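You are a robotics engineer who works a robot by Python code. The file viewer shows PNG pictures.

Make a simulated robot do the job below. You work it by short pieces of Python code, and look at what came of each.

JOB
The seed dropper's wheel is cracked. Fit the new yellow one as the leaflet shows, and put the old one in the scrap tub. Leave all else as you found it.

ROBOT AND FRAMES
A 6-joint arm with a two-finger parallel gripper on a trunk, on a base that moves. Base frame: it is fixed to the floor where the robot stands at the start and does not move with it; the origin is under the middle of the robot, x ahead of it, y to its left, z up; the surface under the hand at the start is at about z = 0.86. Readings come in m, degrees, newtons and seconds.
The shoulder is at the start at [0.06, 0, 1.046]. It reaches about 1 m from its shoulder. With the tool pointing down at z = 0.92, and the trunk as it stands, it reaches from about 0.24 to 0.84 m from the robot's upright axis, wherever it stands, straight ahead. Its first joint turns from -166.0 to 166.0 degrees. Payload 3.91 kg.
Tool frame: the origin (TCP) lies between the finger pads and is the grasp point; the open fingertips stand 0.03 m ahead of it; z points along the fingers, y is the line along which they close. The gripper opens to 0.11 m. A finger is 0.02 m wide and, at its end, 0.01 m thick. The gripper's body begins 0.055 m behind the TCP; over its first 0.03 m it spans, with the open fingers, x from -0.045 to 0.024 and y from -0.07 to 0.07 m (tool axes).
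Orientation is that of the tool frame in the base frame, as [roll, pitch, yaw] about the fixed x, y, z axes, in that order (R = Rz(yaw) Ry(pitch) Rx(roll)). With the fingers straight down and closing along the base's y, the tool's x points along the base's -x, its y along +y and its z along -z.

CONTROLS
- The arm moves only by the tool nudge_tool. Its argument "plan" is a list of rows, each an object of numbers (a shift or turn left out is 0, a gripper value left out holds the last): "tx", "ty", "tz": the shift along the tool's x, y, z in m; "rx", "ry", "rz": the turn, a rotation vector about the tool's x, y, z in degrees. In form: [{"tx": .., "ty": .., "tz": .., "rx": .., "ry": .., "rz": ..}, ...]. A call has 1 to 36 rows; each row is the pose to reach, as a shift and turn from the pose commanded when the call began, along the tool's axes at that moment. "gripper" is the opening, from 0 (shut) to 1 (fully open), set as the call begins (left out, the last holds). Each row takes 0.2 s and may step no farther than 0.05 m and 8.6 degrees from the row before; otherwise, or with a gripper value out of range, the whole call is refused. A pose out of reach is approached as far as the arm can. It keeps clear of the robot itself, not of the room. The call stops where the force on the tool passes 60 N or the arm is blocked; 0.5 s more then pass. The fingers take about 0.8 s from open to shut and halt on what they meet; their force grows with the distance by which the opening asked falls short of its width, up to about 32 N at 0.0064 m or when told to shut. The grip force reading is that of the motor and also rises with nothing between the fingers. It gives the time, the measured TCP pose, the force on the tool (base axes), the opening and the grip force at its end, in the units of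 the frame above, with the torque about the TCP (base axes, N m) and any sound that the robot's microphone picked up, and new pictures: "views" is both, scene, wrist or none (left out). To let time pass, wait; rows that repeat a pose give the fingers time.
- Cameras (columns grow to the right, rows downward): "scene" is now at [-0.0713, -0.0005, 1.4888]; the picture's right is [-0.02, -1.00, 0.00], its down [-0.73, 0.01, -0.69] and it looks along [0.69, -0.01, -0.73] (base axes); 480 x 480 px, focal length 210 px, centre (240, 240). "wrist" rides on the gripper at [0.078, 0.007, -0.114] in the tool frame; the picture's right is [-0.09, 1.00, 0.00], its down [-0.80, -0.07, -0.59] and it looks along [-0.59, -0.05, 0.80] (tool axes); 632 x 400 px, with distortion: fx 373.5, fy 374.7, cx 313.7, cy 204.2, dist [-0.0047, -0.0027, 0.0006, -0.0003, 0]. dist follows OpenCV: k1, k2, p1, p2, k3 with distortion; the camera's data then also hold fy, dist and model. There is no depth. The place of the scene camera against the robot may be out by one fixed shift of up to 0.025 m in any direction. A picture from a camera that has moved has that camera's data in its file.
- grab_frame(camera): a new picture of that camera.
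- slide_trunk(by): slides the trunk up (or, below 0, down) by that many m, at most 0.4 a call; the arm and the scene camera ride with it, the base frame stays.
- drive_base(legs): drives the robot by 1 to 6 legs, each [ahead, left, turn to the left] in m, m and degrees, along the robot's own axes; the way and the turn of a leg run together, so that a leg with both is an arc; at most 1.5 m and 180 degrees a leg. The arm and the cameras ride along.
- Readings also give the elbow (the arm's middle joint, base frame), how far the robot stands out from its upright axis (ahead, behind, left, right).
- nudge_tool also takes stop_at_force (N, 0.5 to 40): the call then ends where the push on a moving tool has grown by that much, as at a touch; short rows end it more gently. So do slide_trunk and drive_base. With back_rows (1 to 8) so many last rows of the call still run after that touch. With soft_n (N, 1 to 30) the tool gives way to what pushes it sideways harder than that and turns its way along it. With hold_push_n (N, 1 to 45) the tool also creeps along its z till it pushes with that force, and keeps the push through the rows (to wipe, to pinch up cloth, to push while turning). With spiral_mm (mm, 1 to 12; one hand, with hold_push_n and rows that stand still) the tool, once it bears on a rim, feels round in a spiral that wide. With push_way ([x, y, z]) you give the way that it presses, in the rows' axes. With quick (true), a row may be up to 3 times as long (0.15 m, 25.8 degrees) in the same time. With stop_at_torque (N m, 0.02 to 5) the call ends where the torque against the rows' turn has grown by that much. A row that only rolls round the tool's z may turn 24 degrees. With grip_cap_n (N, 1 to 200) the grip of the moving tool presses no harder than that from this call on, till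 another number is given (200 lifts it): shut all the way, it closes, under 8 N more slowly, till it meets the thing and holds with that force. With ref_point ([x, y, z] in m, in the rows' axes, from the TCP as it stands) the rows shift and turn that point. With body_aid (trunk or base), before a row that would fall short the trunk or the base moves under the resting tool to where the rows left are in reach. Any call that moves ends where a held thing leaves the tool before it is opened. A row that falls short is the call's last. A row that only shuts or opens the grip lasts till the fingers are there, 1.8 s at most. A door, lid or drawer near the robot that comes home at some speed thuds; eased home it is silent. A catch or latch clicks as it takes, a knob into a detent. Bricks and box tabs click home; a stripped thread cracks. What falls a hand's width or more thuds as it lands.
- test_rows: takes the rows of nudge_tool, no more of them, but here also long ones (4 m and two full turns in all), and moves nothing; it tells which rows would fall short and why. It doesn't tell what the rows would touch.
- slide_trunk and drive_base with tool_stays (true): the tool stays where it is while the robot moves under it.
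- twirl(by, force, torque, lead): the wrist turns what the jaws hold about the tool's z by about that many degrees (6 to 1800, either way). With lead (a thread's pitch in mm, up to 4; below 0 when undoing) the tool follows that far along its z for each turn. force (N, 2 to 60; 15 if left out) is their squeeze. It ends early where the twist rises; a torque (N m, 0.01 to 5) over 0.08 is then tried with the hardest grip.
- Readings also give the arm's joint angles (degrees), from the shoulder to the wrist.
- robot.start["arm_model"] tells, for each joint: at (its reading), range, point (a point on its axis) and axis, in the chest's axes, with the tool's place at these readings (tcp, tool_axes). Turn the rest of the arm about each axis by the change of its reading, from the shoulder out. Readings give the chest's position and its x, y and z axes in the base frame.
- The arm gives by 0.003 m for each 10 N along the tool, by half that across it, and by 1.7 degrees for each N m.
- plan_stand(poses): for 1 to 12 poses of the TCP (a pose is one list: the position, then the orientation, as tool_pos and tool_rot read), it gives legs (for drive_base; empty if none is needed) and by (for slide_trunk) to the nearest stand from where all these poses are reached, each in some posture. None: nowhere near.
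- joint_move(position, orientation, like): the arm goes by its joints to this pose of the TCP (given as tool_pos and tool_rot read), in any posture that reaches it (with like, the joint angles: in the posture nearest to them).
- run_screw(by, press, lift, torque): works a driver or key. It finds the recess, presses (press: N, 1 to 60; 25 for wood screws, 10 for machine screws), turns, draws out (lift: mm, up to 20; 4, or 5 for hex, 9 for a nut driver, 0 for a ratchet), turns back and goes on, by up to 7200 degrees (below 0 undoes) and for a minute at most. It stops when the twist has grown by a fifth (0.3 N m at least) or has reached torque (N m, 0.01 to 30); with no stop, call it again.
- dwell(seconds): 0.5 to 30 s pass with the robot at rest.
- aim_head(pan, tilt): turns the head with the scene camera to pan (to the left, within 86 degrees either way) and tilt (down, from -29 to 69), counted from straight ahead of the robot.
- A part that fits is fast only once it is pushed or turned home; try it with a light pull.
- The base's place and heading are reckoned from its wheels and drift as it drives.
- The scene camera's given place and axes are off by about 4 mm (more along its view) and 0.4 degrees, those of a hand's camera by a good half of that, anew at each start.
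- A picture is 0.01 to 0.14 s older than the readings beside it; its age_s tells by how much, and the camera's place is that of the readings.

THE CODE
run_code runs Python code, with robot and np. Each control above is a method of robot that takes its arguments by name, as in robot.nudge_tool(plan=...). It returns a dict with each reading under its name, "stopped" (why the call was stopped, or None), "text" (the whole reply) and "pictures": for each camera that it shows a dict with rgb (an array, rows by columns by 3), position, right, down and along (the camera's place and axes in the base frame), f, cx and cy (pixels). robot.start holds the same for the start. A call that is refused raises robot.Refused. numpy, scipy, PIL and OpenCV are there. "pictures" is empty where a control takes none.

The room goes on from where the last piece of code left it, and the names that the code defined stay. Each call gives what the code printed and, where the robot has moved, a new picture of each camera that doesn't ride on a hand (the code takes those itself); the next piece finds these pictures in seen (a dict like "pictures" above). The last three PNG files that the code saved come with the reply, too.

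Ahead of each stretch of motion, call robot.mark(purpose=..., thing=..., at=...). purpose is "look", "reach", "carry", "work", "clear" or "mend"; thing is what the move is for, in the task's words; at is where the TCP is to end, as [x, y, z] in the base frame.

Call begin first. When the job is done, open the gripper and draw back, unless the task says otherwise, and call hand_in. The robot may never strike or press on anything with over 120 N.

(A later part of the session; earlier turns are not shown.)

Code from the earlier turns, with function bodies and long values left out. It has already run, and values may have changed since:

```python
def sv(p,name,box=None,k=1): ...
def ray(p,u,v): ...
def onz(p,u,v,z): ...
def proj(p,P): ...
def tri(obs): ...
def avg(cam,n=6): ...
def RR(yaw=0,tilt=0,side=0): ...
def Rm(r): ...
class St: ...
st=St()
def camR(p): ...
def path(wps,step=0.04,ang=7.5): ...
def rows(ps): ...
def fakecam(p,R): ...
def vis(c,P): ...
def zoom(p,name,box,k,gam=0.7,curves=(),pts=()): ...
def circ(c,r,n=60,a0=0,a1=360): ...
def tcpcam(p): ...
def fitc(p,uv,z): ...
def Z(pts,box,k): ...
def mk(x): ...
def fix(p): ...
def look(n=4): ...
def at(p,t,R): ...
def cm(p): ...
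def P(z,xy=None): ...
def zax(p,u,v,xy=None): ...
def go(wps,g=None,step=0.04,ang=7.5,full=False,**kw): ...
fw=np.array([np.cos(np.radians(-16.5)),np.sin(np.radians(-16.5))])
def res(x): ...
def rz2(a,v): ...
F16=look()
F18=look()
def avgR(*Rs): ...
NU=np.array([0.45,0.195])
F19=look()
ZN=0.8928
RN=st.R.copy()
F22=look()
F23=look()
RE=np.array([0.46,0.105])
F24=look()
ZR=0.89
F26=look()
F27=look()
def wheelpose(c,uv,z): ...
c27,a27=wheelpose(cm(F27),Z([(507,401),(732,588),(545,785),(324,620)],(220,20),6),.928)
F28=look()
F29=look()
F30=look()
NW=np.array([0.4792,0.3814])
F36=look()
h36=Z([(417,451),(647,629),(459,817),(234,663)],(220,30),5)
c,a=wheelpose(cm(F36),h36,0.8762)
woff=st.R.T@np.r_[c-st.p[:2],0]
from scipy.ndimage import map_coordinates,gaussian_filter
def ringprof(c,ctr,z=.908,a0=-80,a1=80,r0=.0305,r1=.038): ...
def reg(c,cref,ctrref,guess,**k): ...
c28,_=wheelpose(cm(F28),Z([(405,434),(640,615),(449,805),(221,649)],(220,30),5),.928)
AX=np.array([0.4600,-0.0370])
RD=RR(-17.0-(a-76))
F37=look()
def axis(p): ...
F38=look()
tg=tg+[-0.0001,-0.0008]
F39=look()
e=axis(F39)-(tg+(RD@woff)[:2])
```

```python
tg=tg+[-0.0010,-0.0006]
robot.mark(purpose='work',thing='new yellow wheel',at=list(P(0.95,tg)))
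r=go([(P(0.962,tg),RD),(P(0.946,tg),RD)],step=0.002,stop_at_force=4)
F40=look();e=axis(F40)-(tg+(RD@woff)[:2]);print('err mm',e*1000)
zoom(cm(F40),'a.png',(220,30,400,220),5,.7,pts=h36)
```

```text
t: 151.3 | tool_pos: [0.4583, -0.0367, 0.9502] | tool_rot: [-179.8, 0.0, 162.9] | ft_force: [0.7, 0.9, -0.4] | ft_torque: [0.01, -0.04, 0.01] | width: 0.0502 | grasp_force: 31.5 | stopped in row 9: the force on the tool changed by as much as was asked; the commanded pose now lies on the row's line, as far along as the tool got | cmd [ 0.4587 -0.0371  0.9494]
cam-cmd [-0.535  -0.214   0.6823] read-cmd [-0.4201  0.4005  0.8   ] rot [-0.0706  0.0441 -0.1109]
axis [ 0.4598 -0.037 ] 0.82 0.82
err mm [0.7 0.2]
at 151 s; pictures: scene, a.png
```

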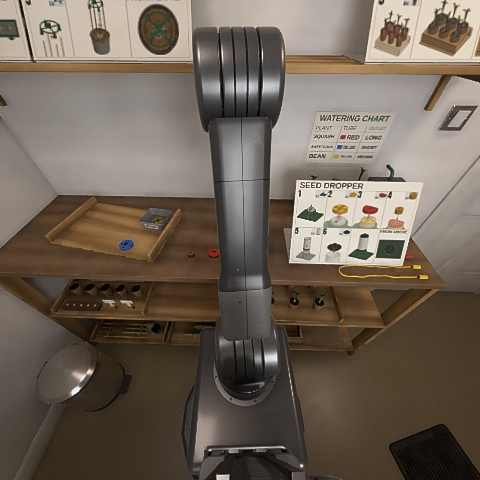

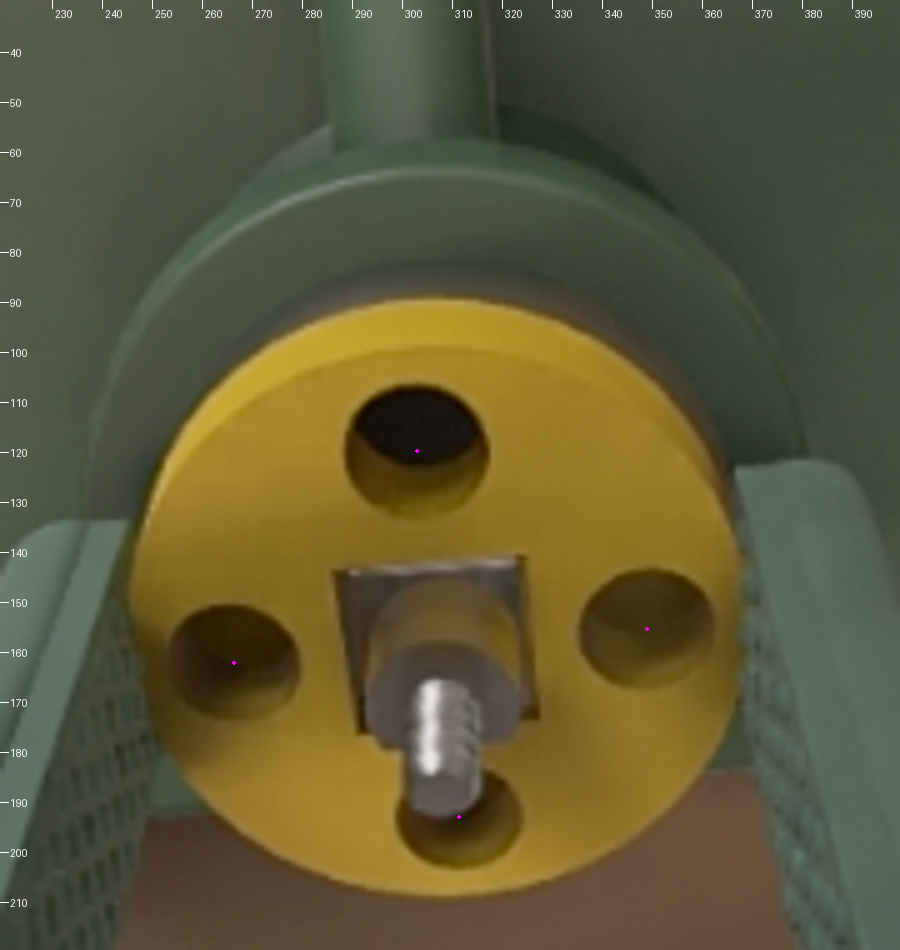

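```python
r=go([(P(0.9462,tg),RD)],step=0.002)
robot.mark(purpose='clear',thing='new yellow wheel',at=list(P(0.992,tg)))
r=go([(P(0.9498,tg),RD)]*4+[(P(0.992,tg),RD,0.022)],g=0.066)
F41=look()
robot.mark(purpose='reach',thing='red plate',at=list(P(ZR,RE)))
r=go([((0.46,0.045,0.992),RD),((0.46,0.1,0.95),RD),(P(0.925,RE),RD,0.013)],step=0.035)
F42=look()
zoom(cm(F41),'a.png',(220,20,400,190),5,.7);zoom(cm(F42),'b.png',(220,20,400,190),5,.7,[circ(P(.868,RE),.026)]);zoom(cm(F26),'c.png',(220,20,400,190),5,.7,[circ(P(.868,RE),.026)])
```

```text
t: 151.8 | tool_pos: [0.4583, -0.0367, 0.9498] | tool_rot: [-179.9, -0.1, 162.9] | ft_force: [1.3, 3.3, 8.4] | ft_torque: [0.12, 0.02, 0.01] | width: 0.0502 | grasp_force: 31.6 | cmd [ 0.4587 -0.0371  0.9462]
t: 153.6 | tool_pos: [0.4575, -0.0387, 0.9914] | tool_rot: [-179.9, 0.1, 162.9] | ft_force: [0.4, 0.5, -0.3] | ft_torque: [0.0, -0.04, -0.05] | width: 0.0662 | grasp_force: 0.1 | cmd [ 0.4587 -0.0371  0.992 ]
cam-cmd [-1.2964 -0.715  -0.8619] read-cmd [-1.2201 -1.5995 -0.6   ] rot [-0.0799 -0.2278 -0.1041]
t: 155.5 | tool_pos: [0.4603, 0.1043, 0.9256] | tool_rot: [-179.9, 0.1, 162.9] | ft_force: [0.5, 0.2, 0.1] | ft_torque: [0.01, 0.02, 0.0] | width: 0.0662 | grasp_force: 0.1 | cmd [0.46  0.105 0.925]
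cam-cmd [-0.1213  0.5212  0.2849] read-cmd [ 0.3 -0.7  0.6] rot [-0.1026 -0.1849 -0.041 ]
at 155 s; pictures: scene, a.png, b.png, c.png
```

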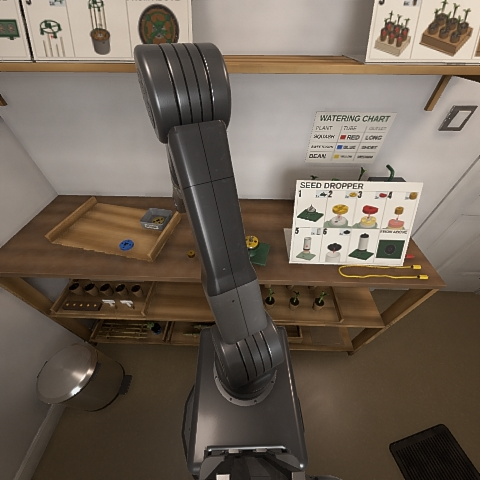

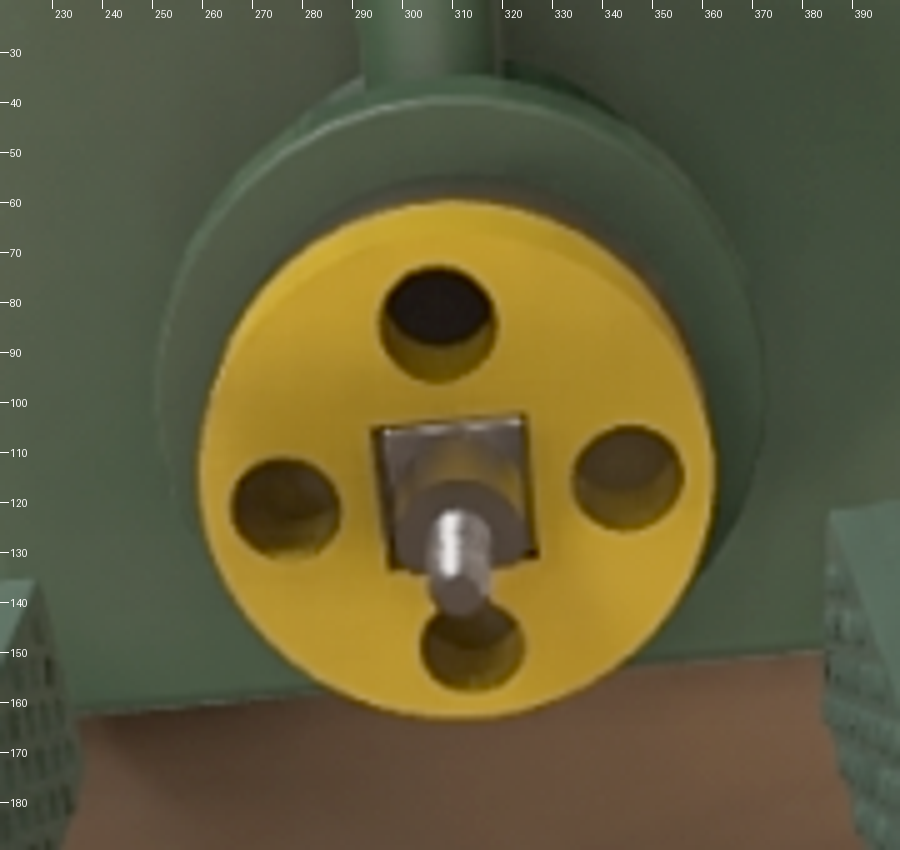

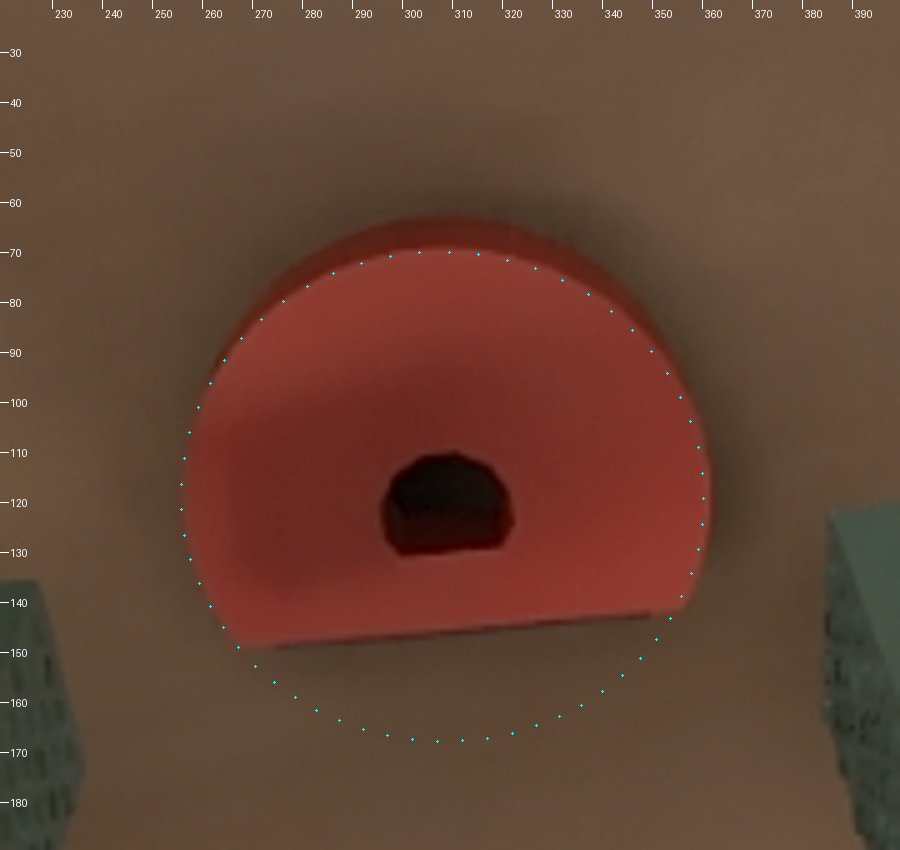

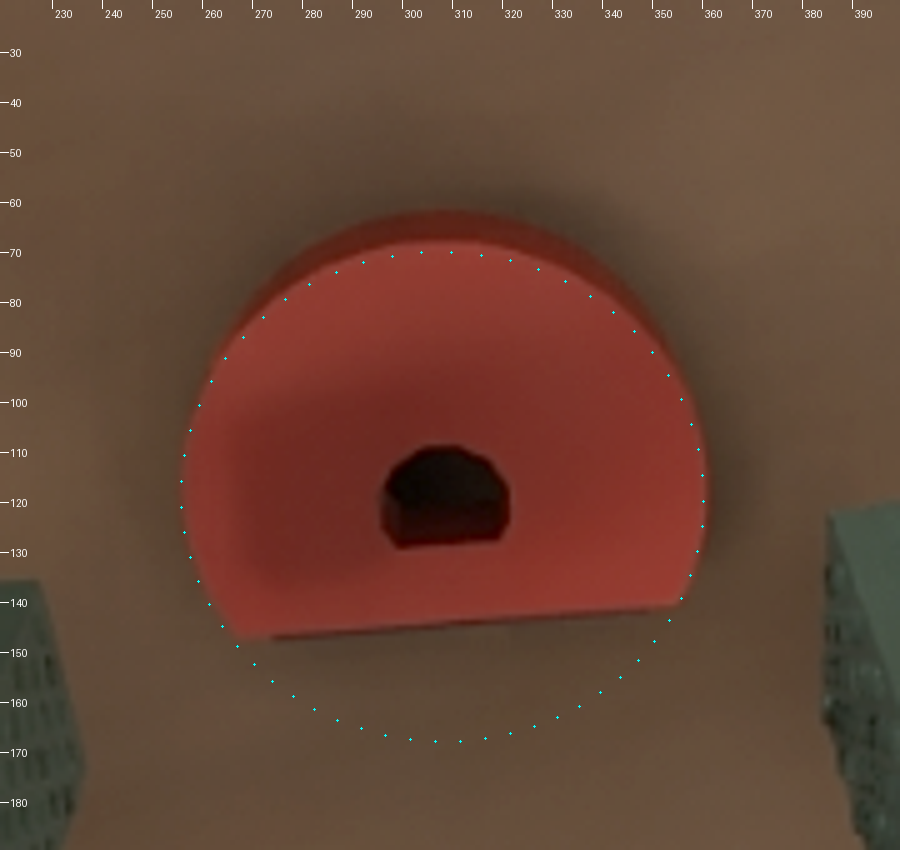

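```python
RD=RR(-16.5)
r=go([(P(0.902,RE),RD,0.013),(P(0.8905,RE),RD,0.005)])
r=go([(st.p,None)],g=0)
F43=look()
dh=Z([(530,757),(435,830),(460,891),(605,882),(621,830),(238,1007),(856,963),(520,482)],(220,20),6)
zoom(cm(F43),'a.png',(220,20,400,200),6,.7,pts=dh)
```

```text
t: 156.9 | tool_pos: [0.4602, 0.1052, 0.8905] | tool_rot: [-179.9, 0.2, 163.4] | ft_force: [0.2, -1.0, 1.0] | ft_torque: [-0.02, -0.03, -0.01] | width: 0.066 | grasp_force: 0.0 | cmd [0.46   0.105  0.8905]
t: 158.1 | tool_pos: [0.4614, 0.1058, 0.8912] | tool_rot: [179.8, 0.0, 163.4] | ft_force: [0.5, -0.5, 3.6] | mean force: [0.0, -0.5, 3.53] | ft_torque: [0.1, -0.02, 0.0] | width: 0.05 | grasp_force: 32.4 | cmd [0.46   0.105  0.8905]
cam-cmd [ 1.0192 -0.5593  0.3859] read-cmd [1.4 0.8 0.7] rot [ 0.1831 -0.1428 -0.1204]
at 158 s; pictures: scene, a.png
```

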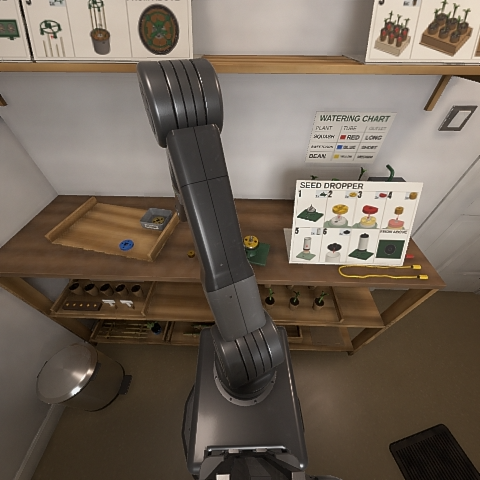

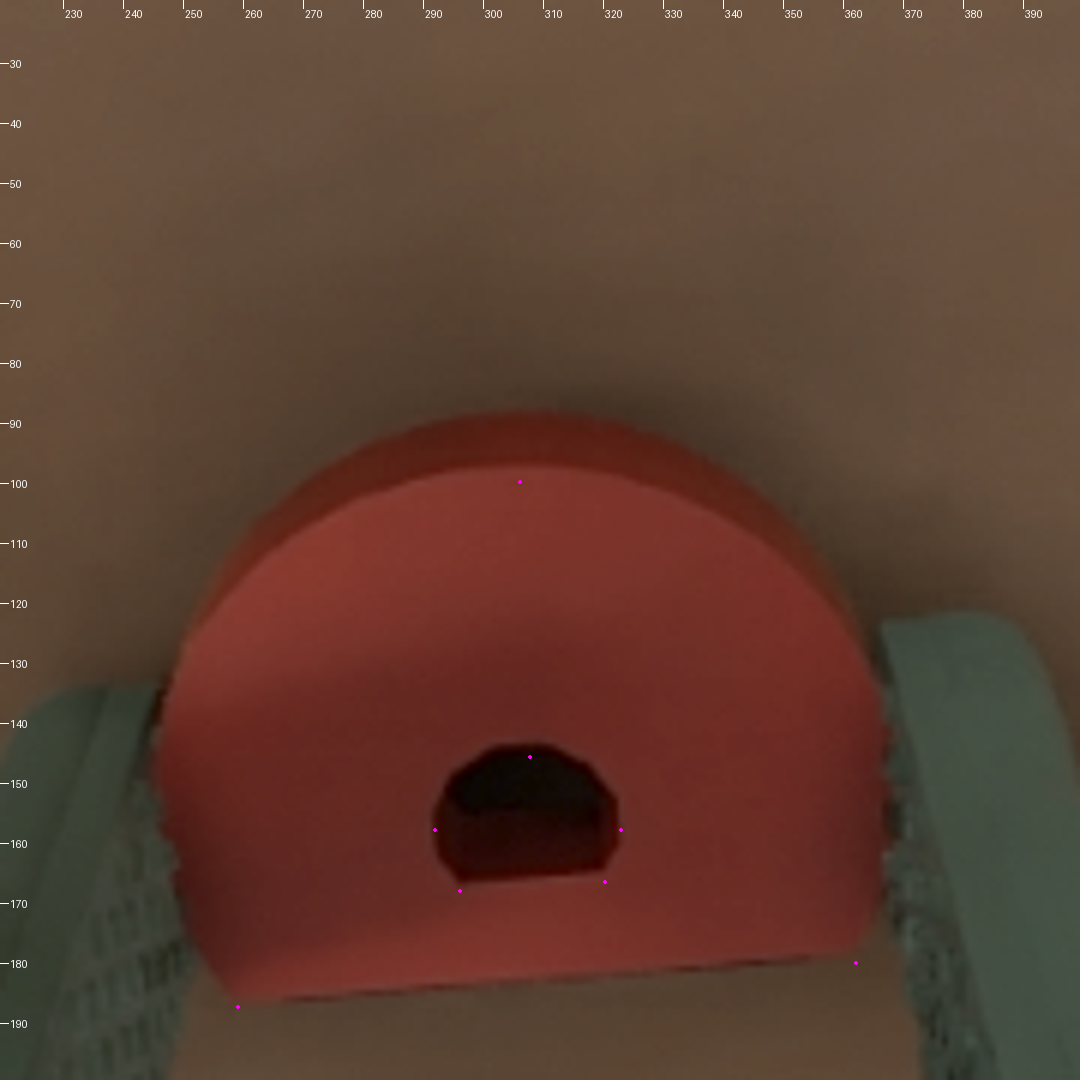

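```python
c=cm(F43);cc,rr,_=fitc(c,Z([(520,464),(330,513),(205,630),(153,770),(230,1000),(858,951),(850,635),(710,515)],(220,20),6),.868);print(cc,rr,_)
print(fitc(c,Z([(530,742),(450,775),(433,820),(458,883),(604,871),(620,815),(590,762)],(220,20),6),.868))
a,b=[onz(c,u,v,.868) for u,v in Z([(232,1003),(858,951)],(220,20),6)];ang=np.degrees(np.arctan2(*(b-a)[1::-1]))-90;print(ang)
roff=st.R.T@np.r_[cc-st.p[:2],0];print(roff)
RD=RR(-16.9-(ang+16.5));AX=np.array([0.4597,-0.0369]);tg=AX-(RD@roff)[:2]
robot.mark(purpose='carry',thing='red plate',at=list(P(0.96,tg)))
t1=tg+0.0007*fw
r=go([(P(0.905,RE),None,0.008),((0.46,0.095,0.95),RD),((0.46,0.04,1.0),RD),(P(1.0,t1),RD,0.027),(P(0.989,t1),RD,0.006)],step=0.03)
F44=look();e=axis(F44)-(st.p[:2]+(RD@roff)[:2]);print('err mm',e*1000)
zoom(cm(F44),'a.png',(220,20,400,200),5,.7,pts=dh)
```

```text
[0.4602 0.1049] 0.0264 0.00014
(array([0.46 , 0.105]), np.float64(0.0067), np.float64(7e-05))
-16.128610775650614
[-0.0003 -0.0001  0.    ]
t: 160.9 | tool_pos: [0.4593, -0.0385, 0.9917] | tool_rot: [-180.0, 0.1, 163.0] | ft_force: [-0.9, -0.8, -0.4] | ft_torque: [0.02, 0.02, 0.0] | width: 0.05 | grasp_force: 31.9 | cmd [ 0.4601 -0.037   0.989 ]
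cam-cmd [-1.2132  0.0595  2.1528] read-cmd [-0.8355 -1.5461  2.7   ] rot [-0.0636 -0.1016  0.2158]
axis [ 0.4601 -0.0362] 0.86 0.71
err mm [-0.2283  0.8702]
at 161 s; pictures: scene, a.png
```

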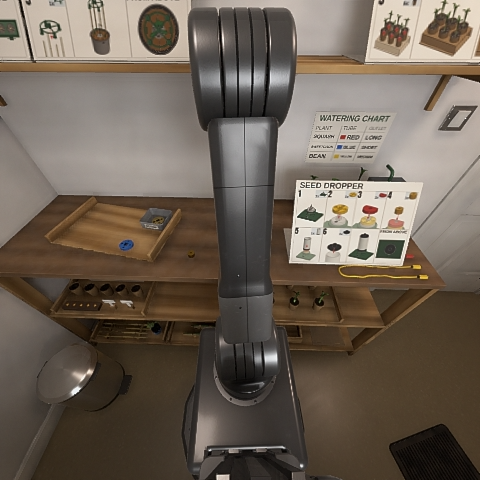

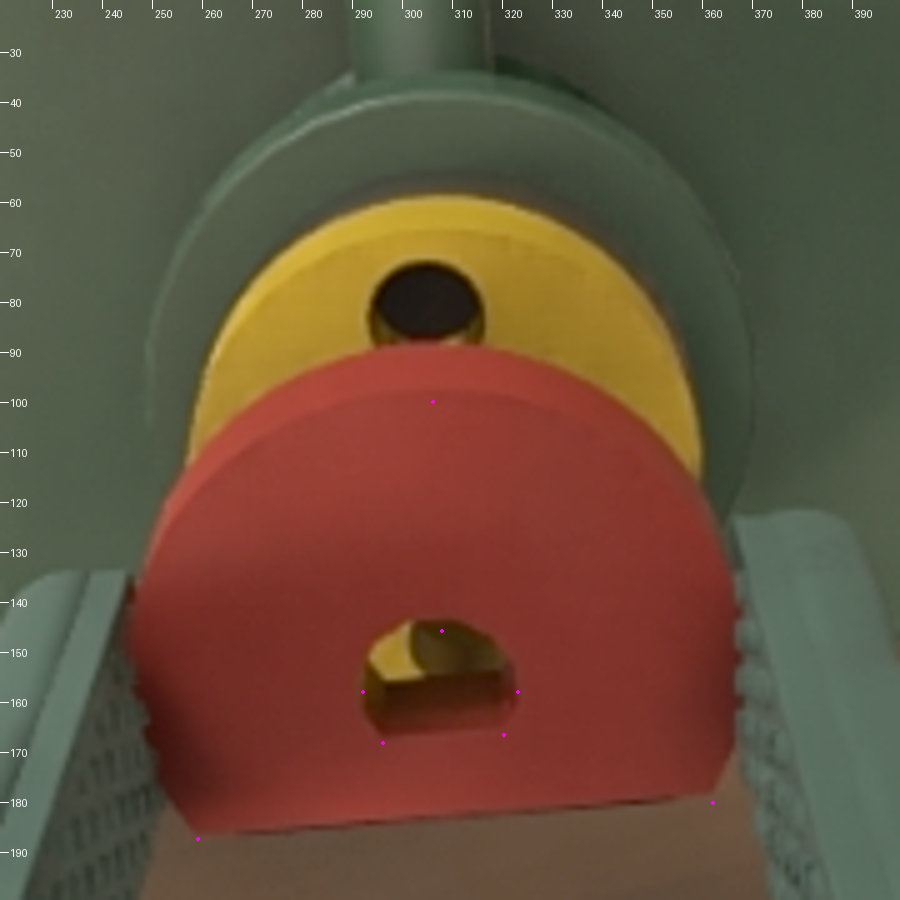

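```python
t1=t1+[0.0001,0.0002]
r=go([(P(0.973,t1),RD)],step=0.004,stop_at_force=4)
F45=look();e=axis(F45)-(st.p[:2]+(RD@roff)[:2]);print('err mm',e*1000)
zoom(cm(F45),'a.png',(220,20,400,200),5,.7,pts=dh)
```

```text
t: 162.4 | tool_pos: [0.4581, -0.0379, 0.9738] | tool_rot: [179.9, 0.0, 163.0] | ft_force: [0.4, -0.2, 0.5] | ft_torque: [0.02, -0.01, 0.01] | width: 0.05 | grasp_force: 32.1 | cmd [ 0.4602 -0.0368  0.973 ]
cam-cmd [-0.6521 -0.1085 -0.7181] read-cmd [-2.1355 -1.1461  0.8   ] rot [0.0333 0.0024 0.1701]
axis [ 0.4604 -0.0354] 0.92 0.8
err mm [-0.0997  1.4631]
at 162 s; pictures: scene, a.png
```

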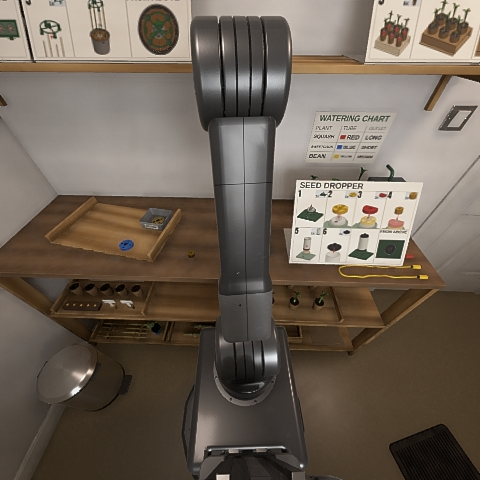

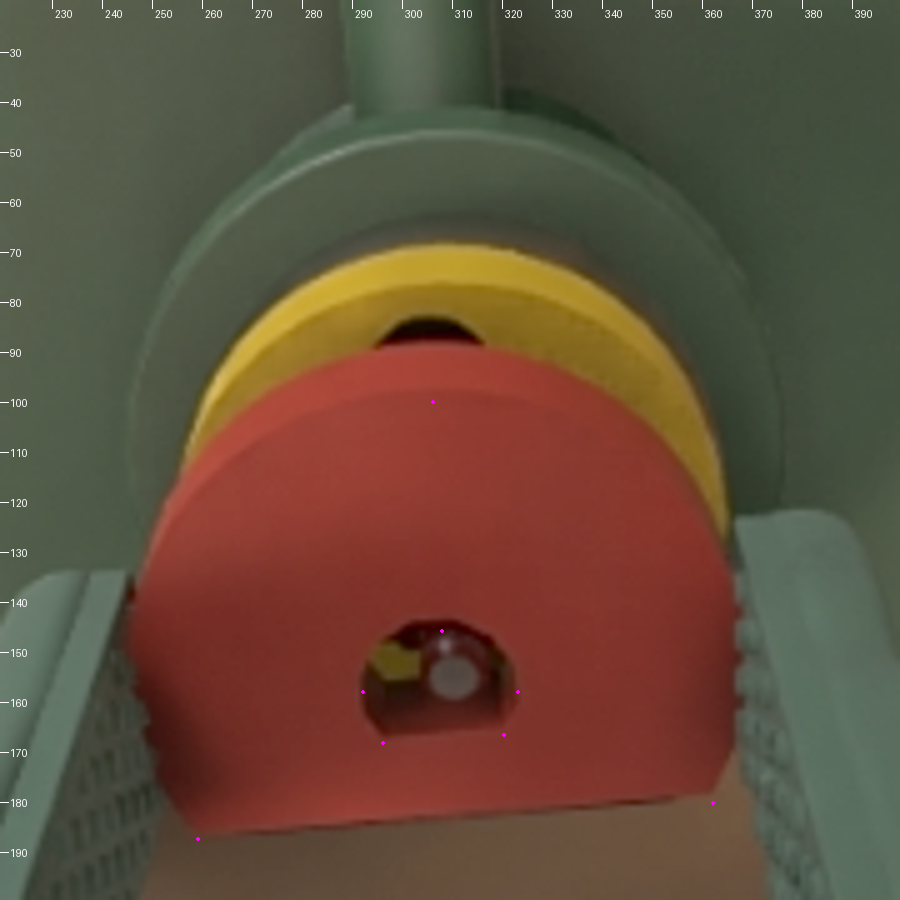

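```python
t1=t1+[-0.0002,0.0009]
robot.mark(purpose='work',thing='red plate',at=list(P(0.96,t1)))
r=go([(P(0.972,t1),RD),(P(0.956,t1),RD)],step=0.002,stop_at_force=5)
F46=look();e=axis(F46)-(st.p[:2]+(RD@roff)[:2]);print('err mm',e*1000)
zoom(cm(F46),'a.png',(220,20,400,200),5,.7,pts=dh)
```

```text
t: 164.7 | tool_pos: [0.4596, -0.0366, 0.961] | tool_rot: [179.9, 0.0, 163.0] | ft_force: [-1.8, -0.2, 1.7] | ft_torque: [0.03, 0.02, 0.01] | width: 0.05 | grasp_force: 32.7 | stopped in row 9: the force on the tool changed by as much as was asked; the commanded pose now lies on the row's line, as far along as the tool got | cmd [ 0.46   -0.0359  0.9602]
cam-cmd [ 0.3604 -0.2066  0.1999] read-cmd [-0.4355 -0.7461  0.8   ] rot [ 0.0468 -0.1025  0.1525]
axis [ 0.4597 -0.0363] 0.88 0.82
err mm [-0.6169 -0.3283]
at 165 s; pictures: scene, a.png
```

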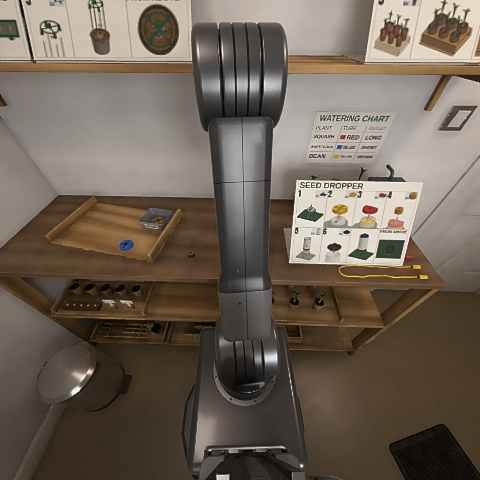

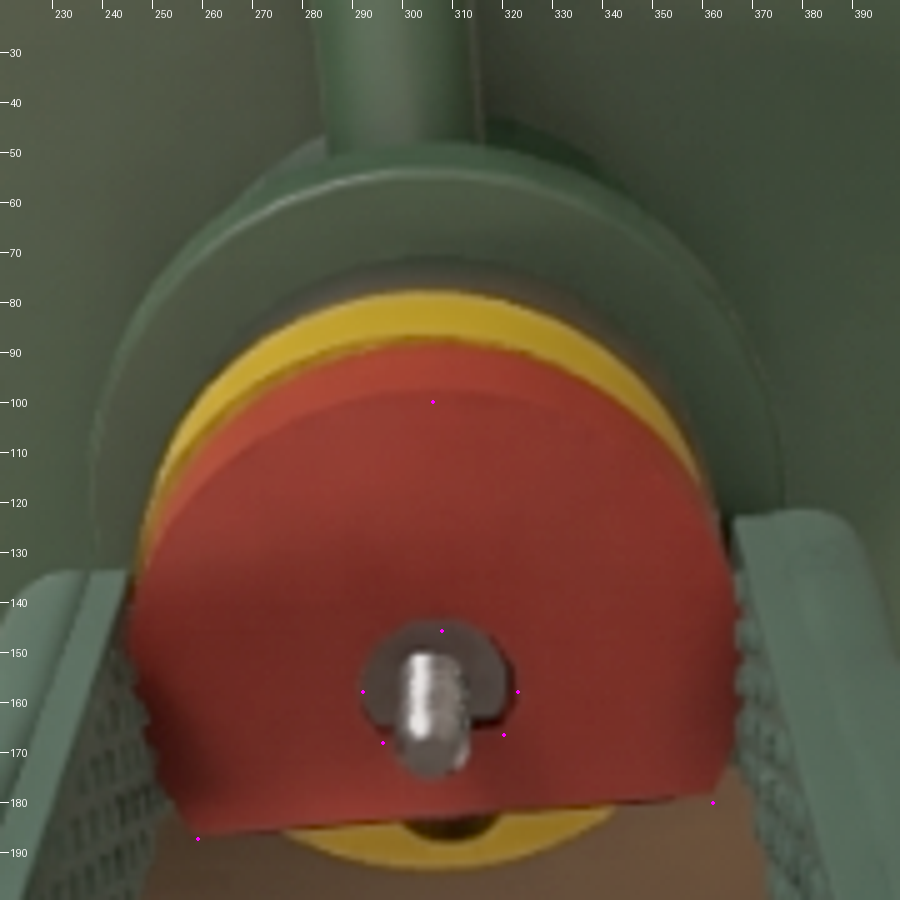

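```python
t1=t1+[-0.0005,-0.0003]
r=go([(P(0.957,t1),RD)],step=0.002)
robot.mark(purpose='clear',thing='red plate',at=list(P(0.995,t1)))
r=go([(P(0.9605,t1),RD)]*4+[(P(0.995,t1),RD,0.02)],g=0.064)
F47=look()
robot.mark(purpose='reach',thing='brass nut',at=list(P(ZN,NU)))
r=go([((0.455,0.10,0.99),RR(30)),(P(0.925,NU),RN)],g=0.045,ang=8.3)
F48=look()
zoom(cm(F47),'a.png',(220,20,400,190),5,.7);zoom(cm(F48),'b.png',(240,60,380,190),6,.6,[circ(P(.8745,NU),.0135,24)]);zoom(cm(F19),'c.png',(240,80,380,210),6,.6,[circ(P(.8745,NU),.0135,24)])
```

```text
t: 165.3 | tool_pos: [0.4594, -0.0366, 0.9609] | tool_rot: [179.9, 0.1, 163.0] | ft_force: [-2.0, 0.4, 10.2] | ft_torque: [0.23, 0.06, 0.02] | width: 0.05 | grasp_force: 32.1 | cmd [ 0.4595 -0.0362  0.957 ]
t: 167.0 | tool_pos: [0.4594, -0.0367, 0.995] | tool_rot: [-179.8, 0.1, 163.0] | ft_force: [0.8, -0.2, -0.1] | ft_torque: [-0.03, 0.0, 0.0] | width: 0.064 | grasp_force: 0.1 | cmd [ 0.4595 -0.0362  0.995 ]
cam-cmd [ 0.5024 -0.1917 -0.3412] read-cmd [-0.1355 -0.5461  0.    ] rot [-0.2226 -0.1196  0.1837]
t: 170.5 | tool_pos: [0.4484, 0.1959, 0.9216] | tool_rot: [-180.0, -0.2, -106.3] | ft_force: [0.7, -0.5, -1.0] | ft_torque: [0.02, 0.02, 0.02] | width: 0.045 | grasp_force: 0.1 | cmd [0.45  0.195 0.925]
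cam-cmd [-2.5366  2.1143 -3.7876] read-cmd [-1.6  0.9 -3.4] rot [-0.2915  0.0198  0.2047]
at 171 s; pictures: scene, a.png, b.png, c.png
```

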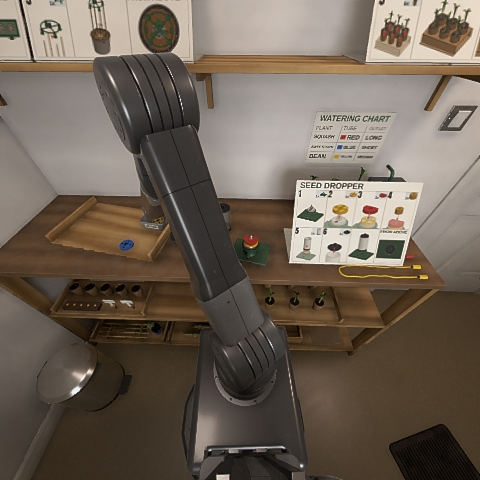

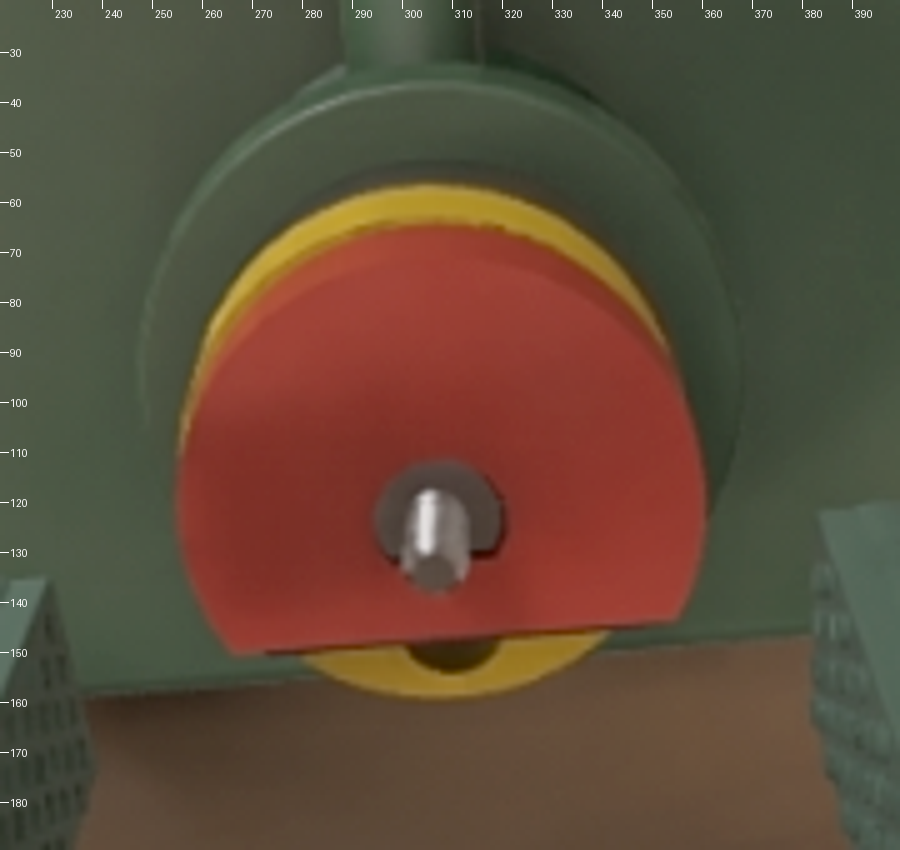

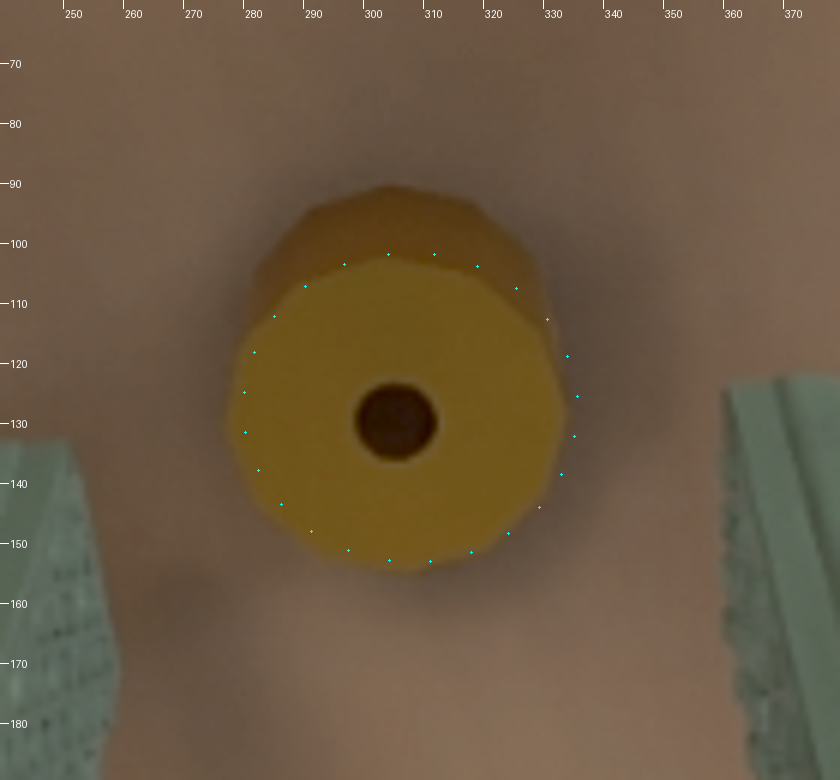

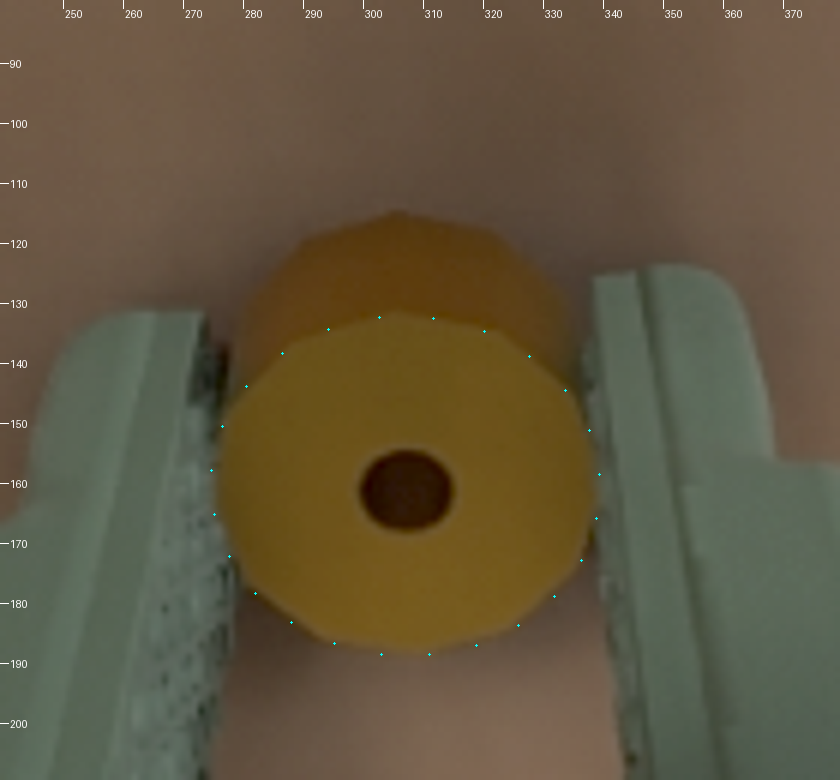

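```python
r=go([(P(0.905,NU),RN,0.01),(P(0.8935,NU),RN,0.004)],g=0.038)
F49=look()
r=go([(st.p,None)],g=0)
F50=look()
zoom(cm(F49),'a.png',(240,80,380,210),6,.6,[circ(P(.8745,NU),.0135,24)]);zoom(cm(F50),'b.png',(240,80,380,210),6,.6,[circ(P(.8745,NU),.0135,24)])
```

```text
t: 172.0 | tool_pos: [0.4491, 0.1944, 0.8914] | tool_rot: [-179.9, -0.4, -106.2] | ft_force: [-0.2, -0.2, -0.8] | ft_torque: [0.02, 0.03, 0.0] | width: 0.0381 | grasp_force: 0.1 | cmd [0.45   0.195  0.8935]
cam-cmd [-1.5319  0.6324 -2.526 ] read-cmd [-0.9 -0.6 -2.1] rot [-0.3096  0.0843  0.1046]
t: 172.8 | tool_pos: [0.4487, 0.194, 0.8919] | tool_rot: [-179.8, -0.1, -106.3] | ft_force: [-0.4, -0.4, 0.4] | mean force: [-0.05, -0.25, 0.16] | ft_torque: [0.0, -0.03, -0.01] | width: 0.0259 | grasp_force: 31.9 | cmd [0.45   0.195  0.8935]
cam-cmd [-1.9823 -0.3181 -1.9034] read-cmd [-1.3 -1.  -1.6] rot [-0.1142 -0.2672  0.2224]
at 173 s; pictures: scene, a.png, b.png
```

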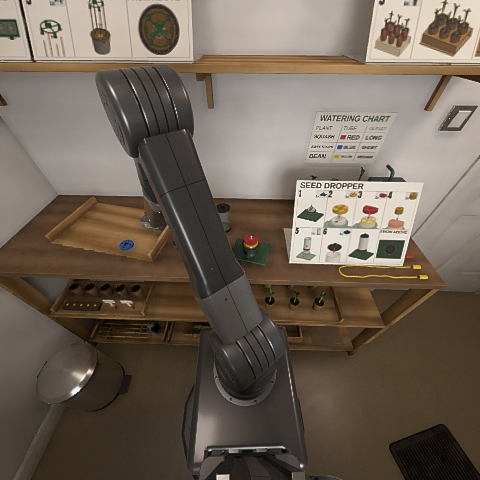

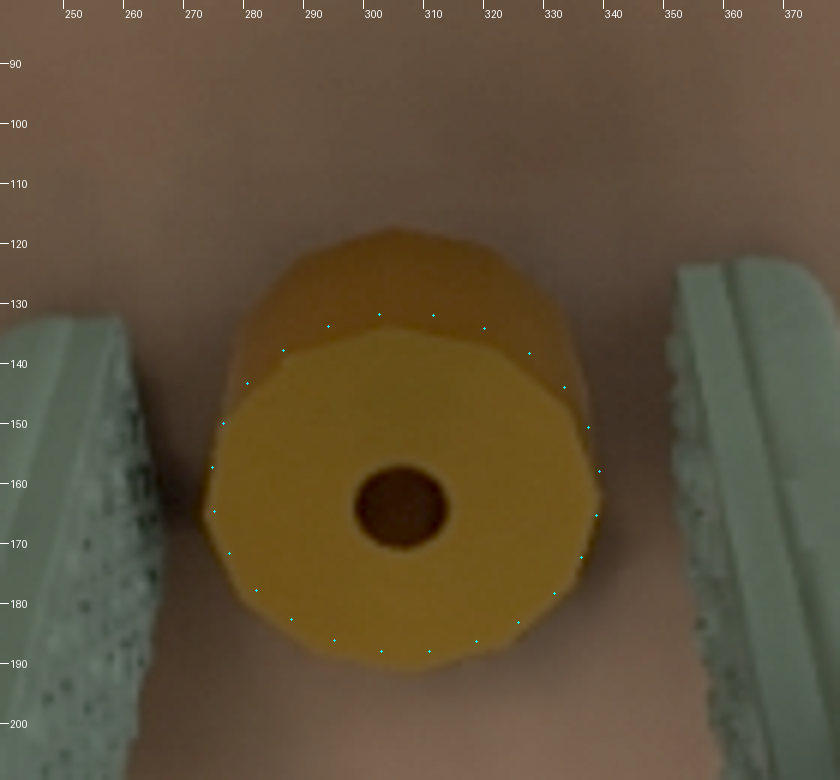

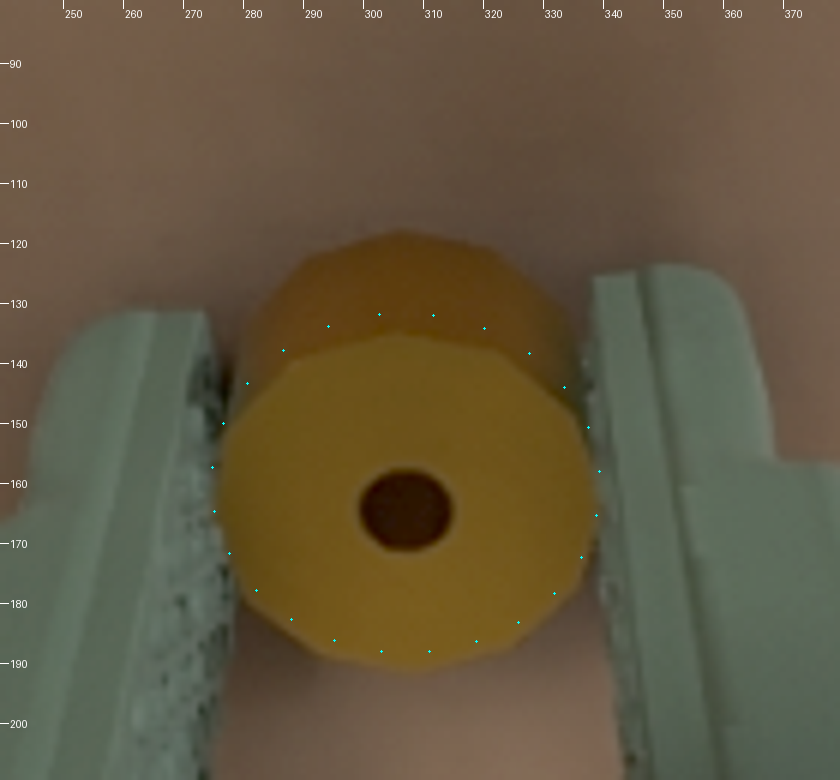

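```python
AX=np.array([0.4599,-0.0366]);RK=RR(155)
robot.mark(purpose='carry',thing='brass nut',at=list(P(0.98)))
r=go([(P(0.91,NU),RR(78),0.009),((0.455,0.10,0.995),RR(118)),(P(1.003),RR(152),0.035),(P(0.989),RK,0.005)],ang=8.3)
F51=look()
F18['cmd']=(np.array([0.4592,-0.0367,0.9825]),avgR(F18['read'][1],F18['R']))
zoom(cm(F51),'a.png',(220,20,400,200),5,.6,[circ(P(.908),.0338),circ(P(.928),.0264)]);zoom(cm(F18),'b.png',(220,20,400,200),5,.6,[circ(P(.908),.0338),circ(P(.928),.0264)])
print(reg(cm(F51),cm(F18),np.array([0.4592,-0.0367]),AX));axis(F51)
```

```text
t: 176.6 | tool_pos: [0.4603, -0.038, 0.9875] | tool_rot: [180.0, -0.4, -25.1] | ft_force: [-0.9, -0.1, -0.6] | ft_torque: [-0.01, 0.01, -0.04] | width: 0.0259 | grasp_force: 32.0 | cmd [ 0.4599 -0.0366  0.989 ]
cam-cmd [ 0.1231 -2.1166 -1.2371] read-cmd [ 0.4 -1.4 -1.5] rot [-0.1807 -0.4382 -0.1101]
(array([ 0.4576, -0.0348]), np.float64(0.88))
axis [ 0.4576 -0.033 ] 0.31 0.31
at 177 s; pictures: scene, a.png, b.png
```

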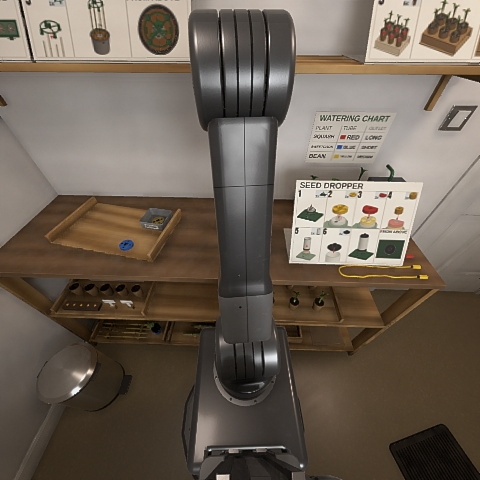

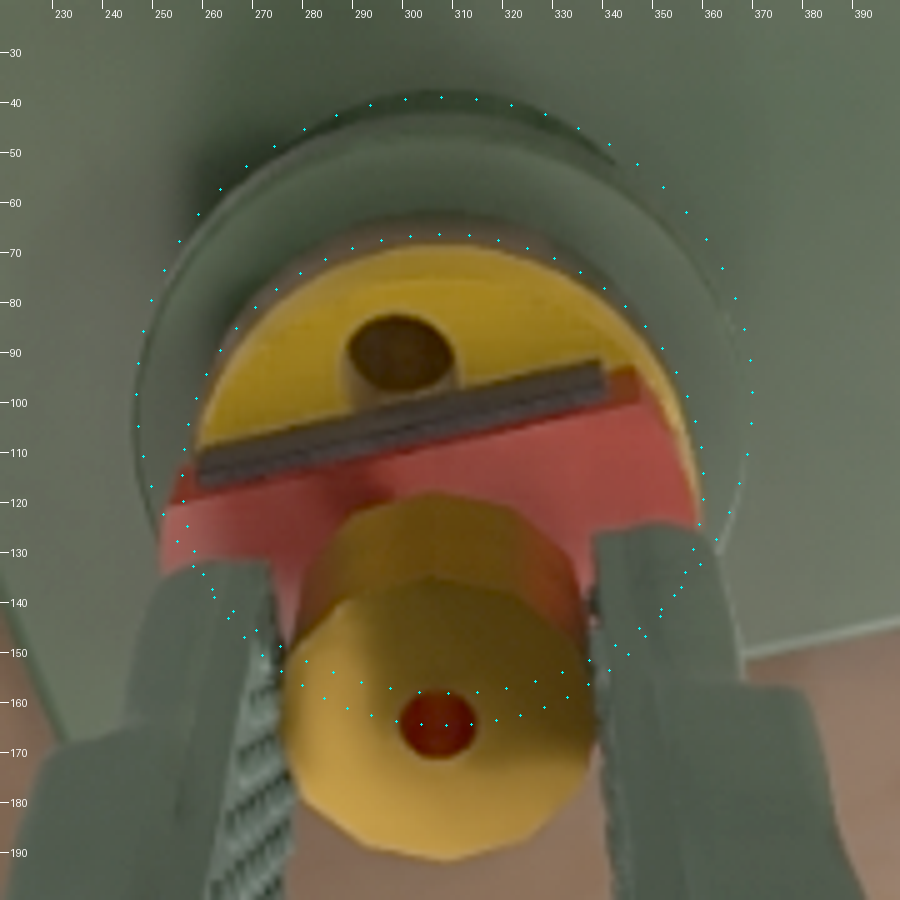

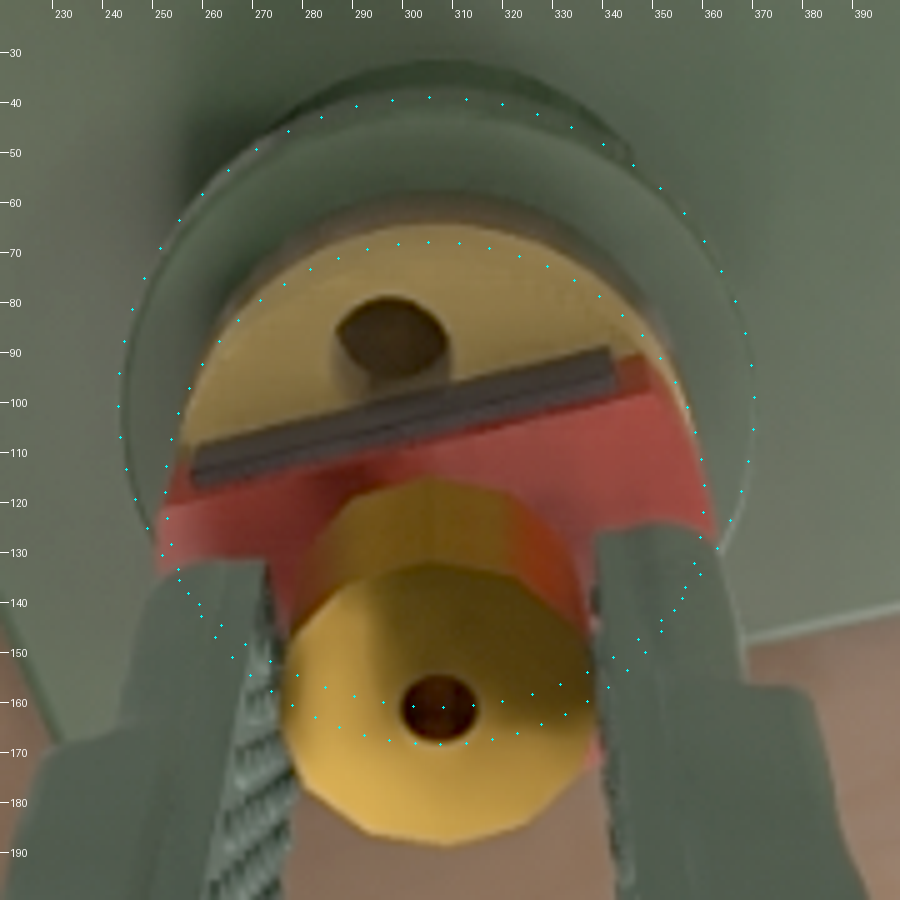

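```python
BIAS=np.array([0,-0.001,-0.0015])
tn=AX+[-0.0017,0.0013]
r=go([(P(0.986,tn),RK),(P(0.974,tn),RK)],step=0.0015,stop_at_force=3)
F52=look();g_,s_=reg(cm(F52),cm(F18),np.array([0.4592,-0.0367]),tn);print(g_,s_,(g_-tn)*1000)
zoom(cm(F52),'a.png',(220,20,400,200),5,.6,[circ(P(.908,tn),.0338),circ(P(.928,tn),.0264)])
```

```text
t: 178.7 | tool_pos: [0.4584, -0.0356, 0.9821] | tool_rot: [179.9, -0.5, -25.1] | ft_force: [0.0, -1.3, 0.8] | ft_torque: [-0.06, -0.03, 0.0] | width: 0.0259 | grasp_force: 32.0 | stopped in row 8: the force on the tool changed by as much as was asked; the commanded pose now lies on the row's line, as far along as the tool got | cmd [ 0.4582 -0.0353  0.9836]
cam-cmd [ 0.0387  0.5732 -0.8165] read-cmd [ 0.2 -0.3 -1.5] rot [-0.2721 -0.4535 -0.0858]
[ 0.458  -0.0364] 0.84 [-0.2 -1.1]
at 179 s; pictures: scene, a.png
```

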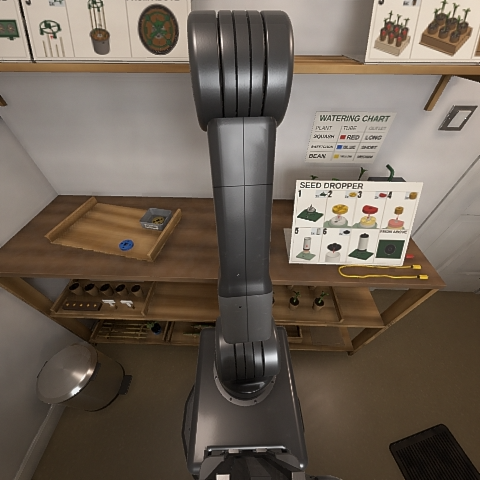

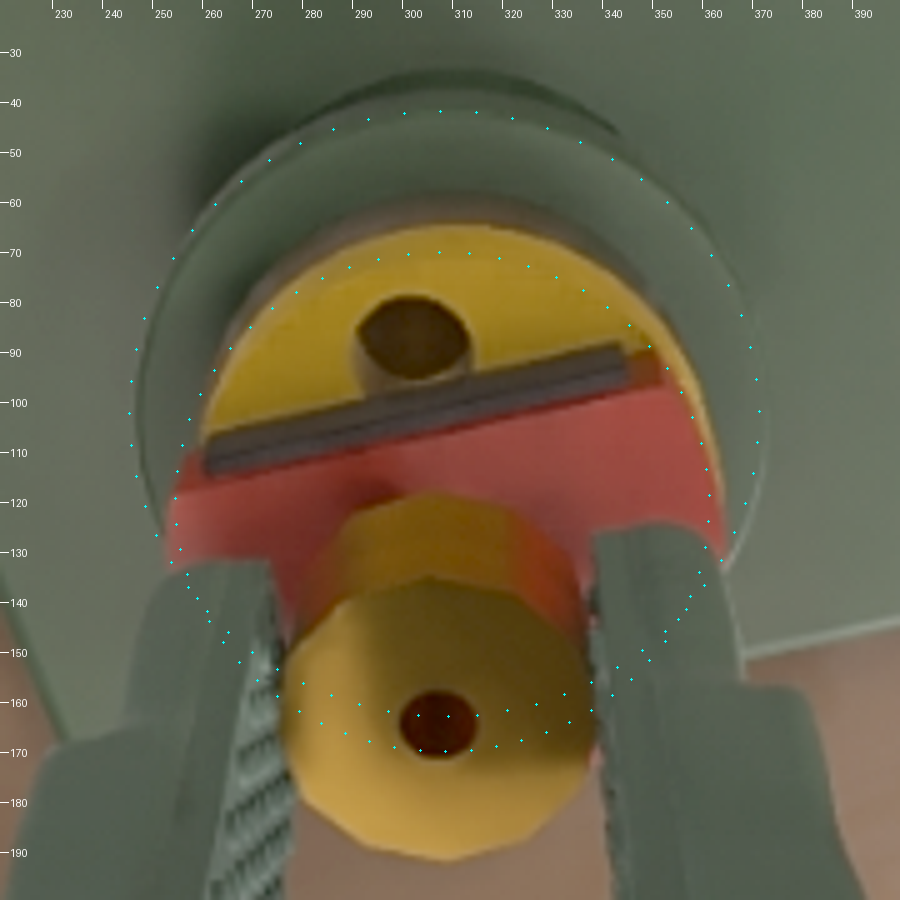

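```python
tn=tn+[0.0002,-0.0009]
robot.mark(purpose='work',thing='brass nut',at=list(P(0.972,tn)))
r=go([(P(0.9836,tn),RK),(P(0.9836,tn),RK),(P(0.974,tn),RK)],step=0.0015,stop_at_force=6)
F53=look();g_,s_=reg(cm(F53),cm(F18),np.array([0.4592,-0.0367]),tn);print(g_,s_,(g_-tn)*1000)
zoom(cm(F53),'a.png',(220,20,400,200),5,.6,[circ(P(.908,tn),.0338),circ(P(.928,tn),.0264)])
```

```text
t: 180.9 | tool_pos: [0.4584, -0.0368, 0.977] | tool_rot: [180.0, -0.4, -25.1] | ft_force: [0.0, -0.2, -1.6] | ft_torque: [-0.01, -0.02, -0.04] | width: 0.0259 | grasp_force: 31.9 | stopped in row 9: the force on the tool changed by as much as was asked; the commanded pose now lies on the row's line, as far along as the tool got | cmd [ 0.4584 -0.0362  0.9785]
cam-cmd [-0.5505  0.5933 -2.5505] read-cmd [ 0.  -0.6 -1.5] rot [-0.2015 -0.4369 -0.1597]
[ 0.4579 -0.0362] 0.86 [-0.5  0. ]
at 181 s; pictures: scene, a.png
```

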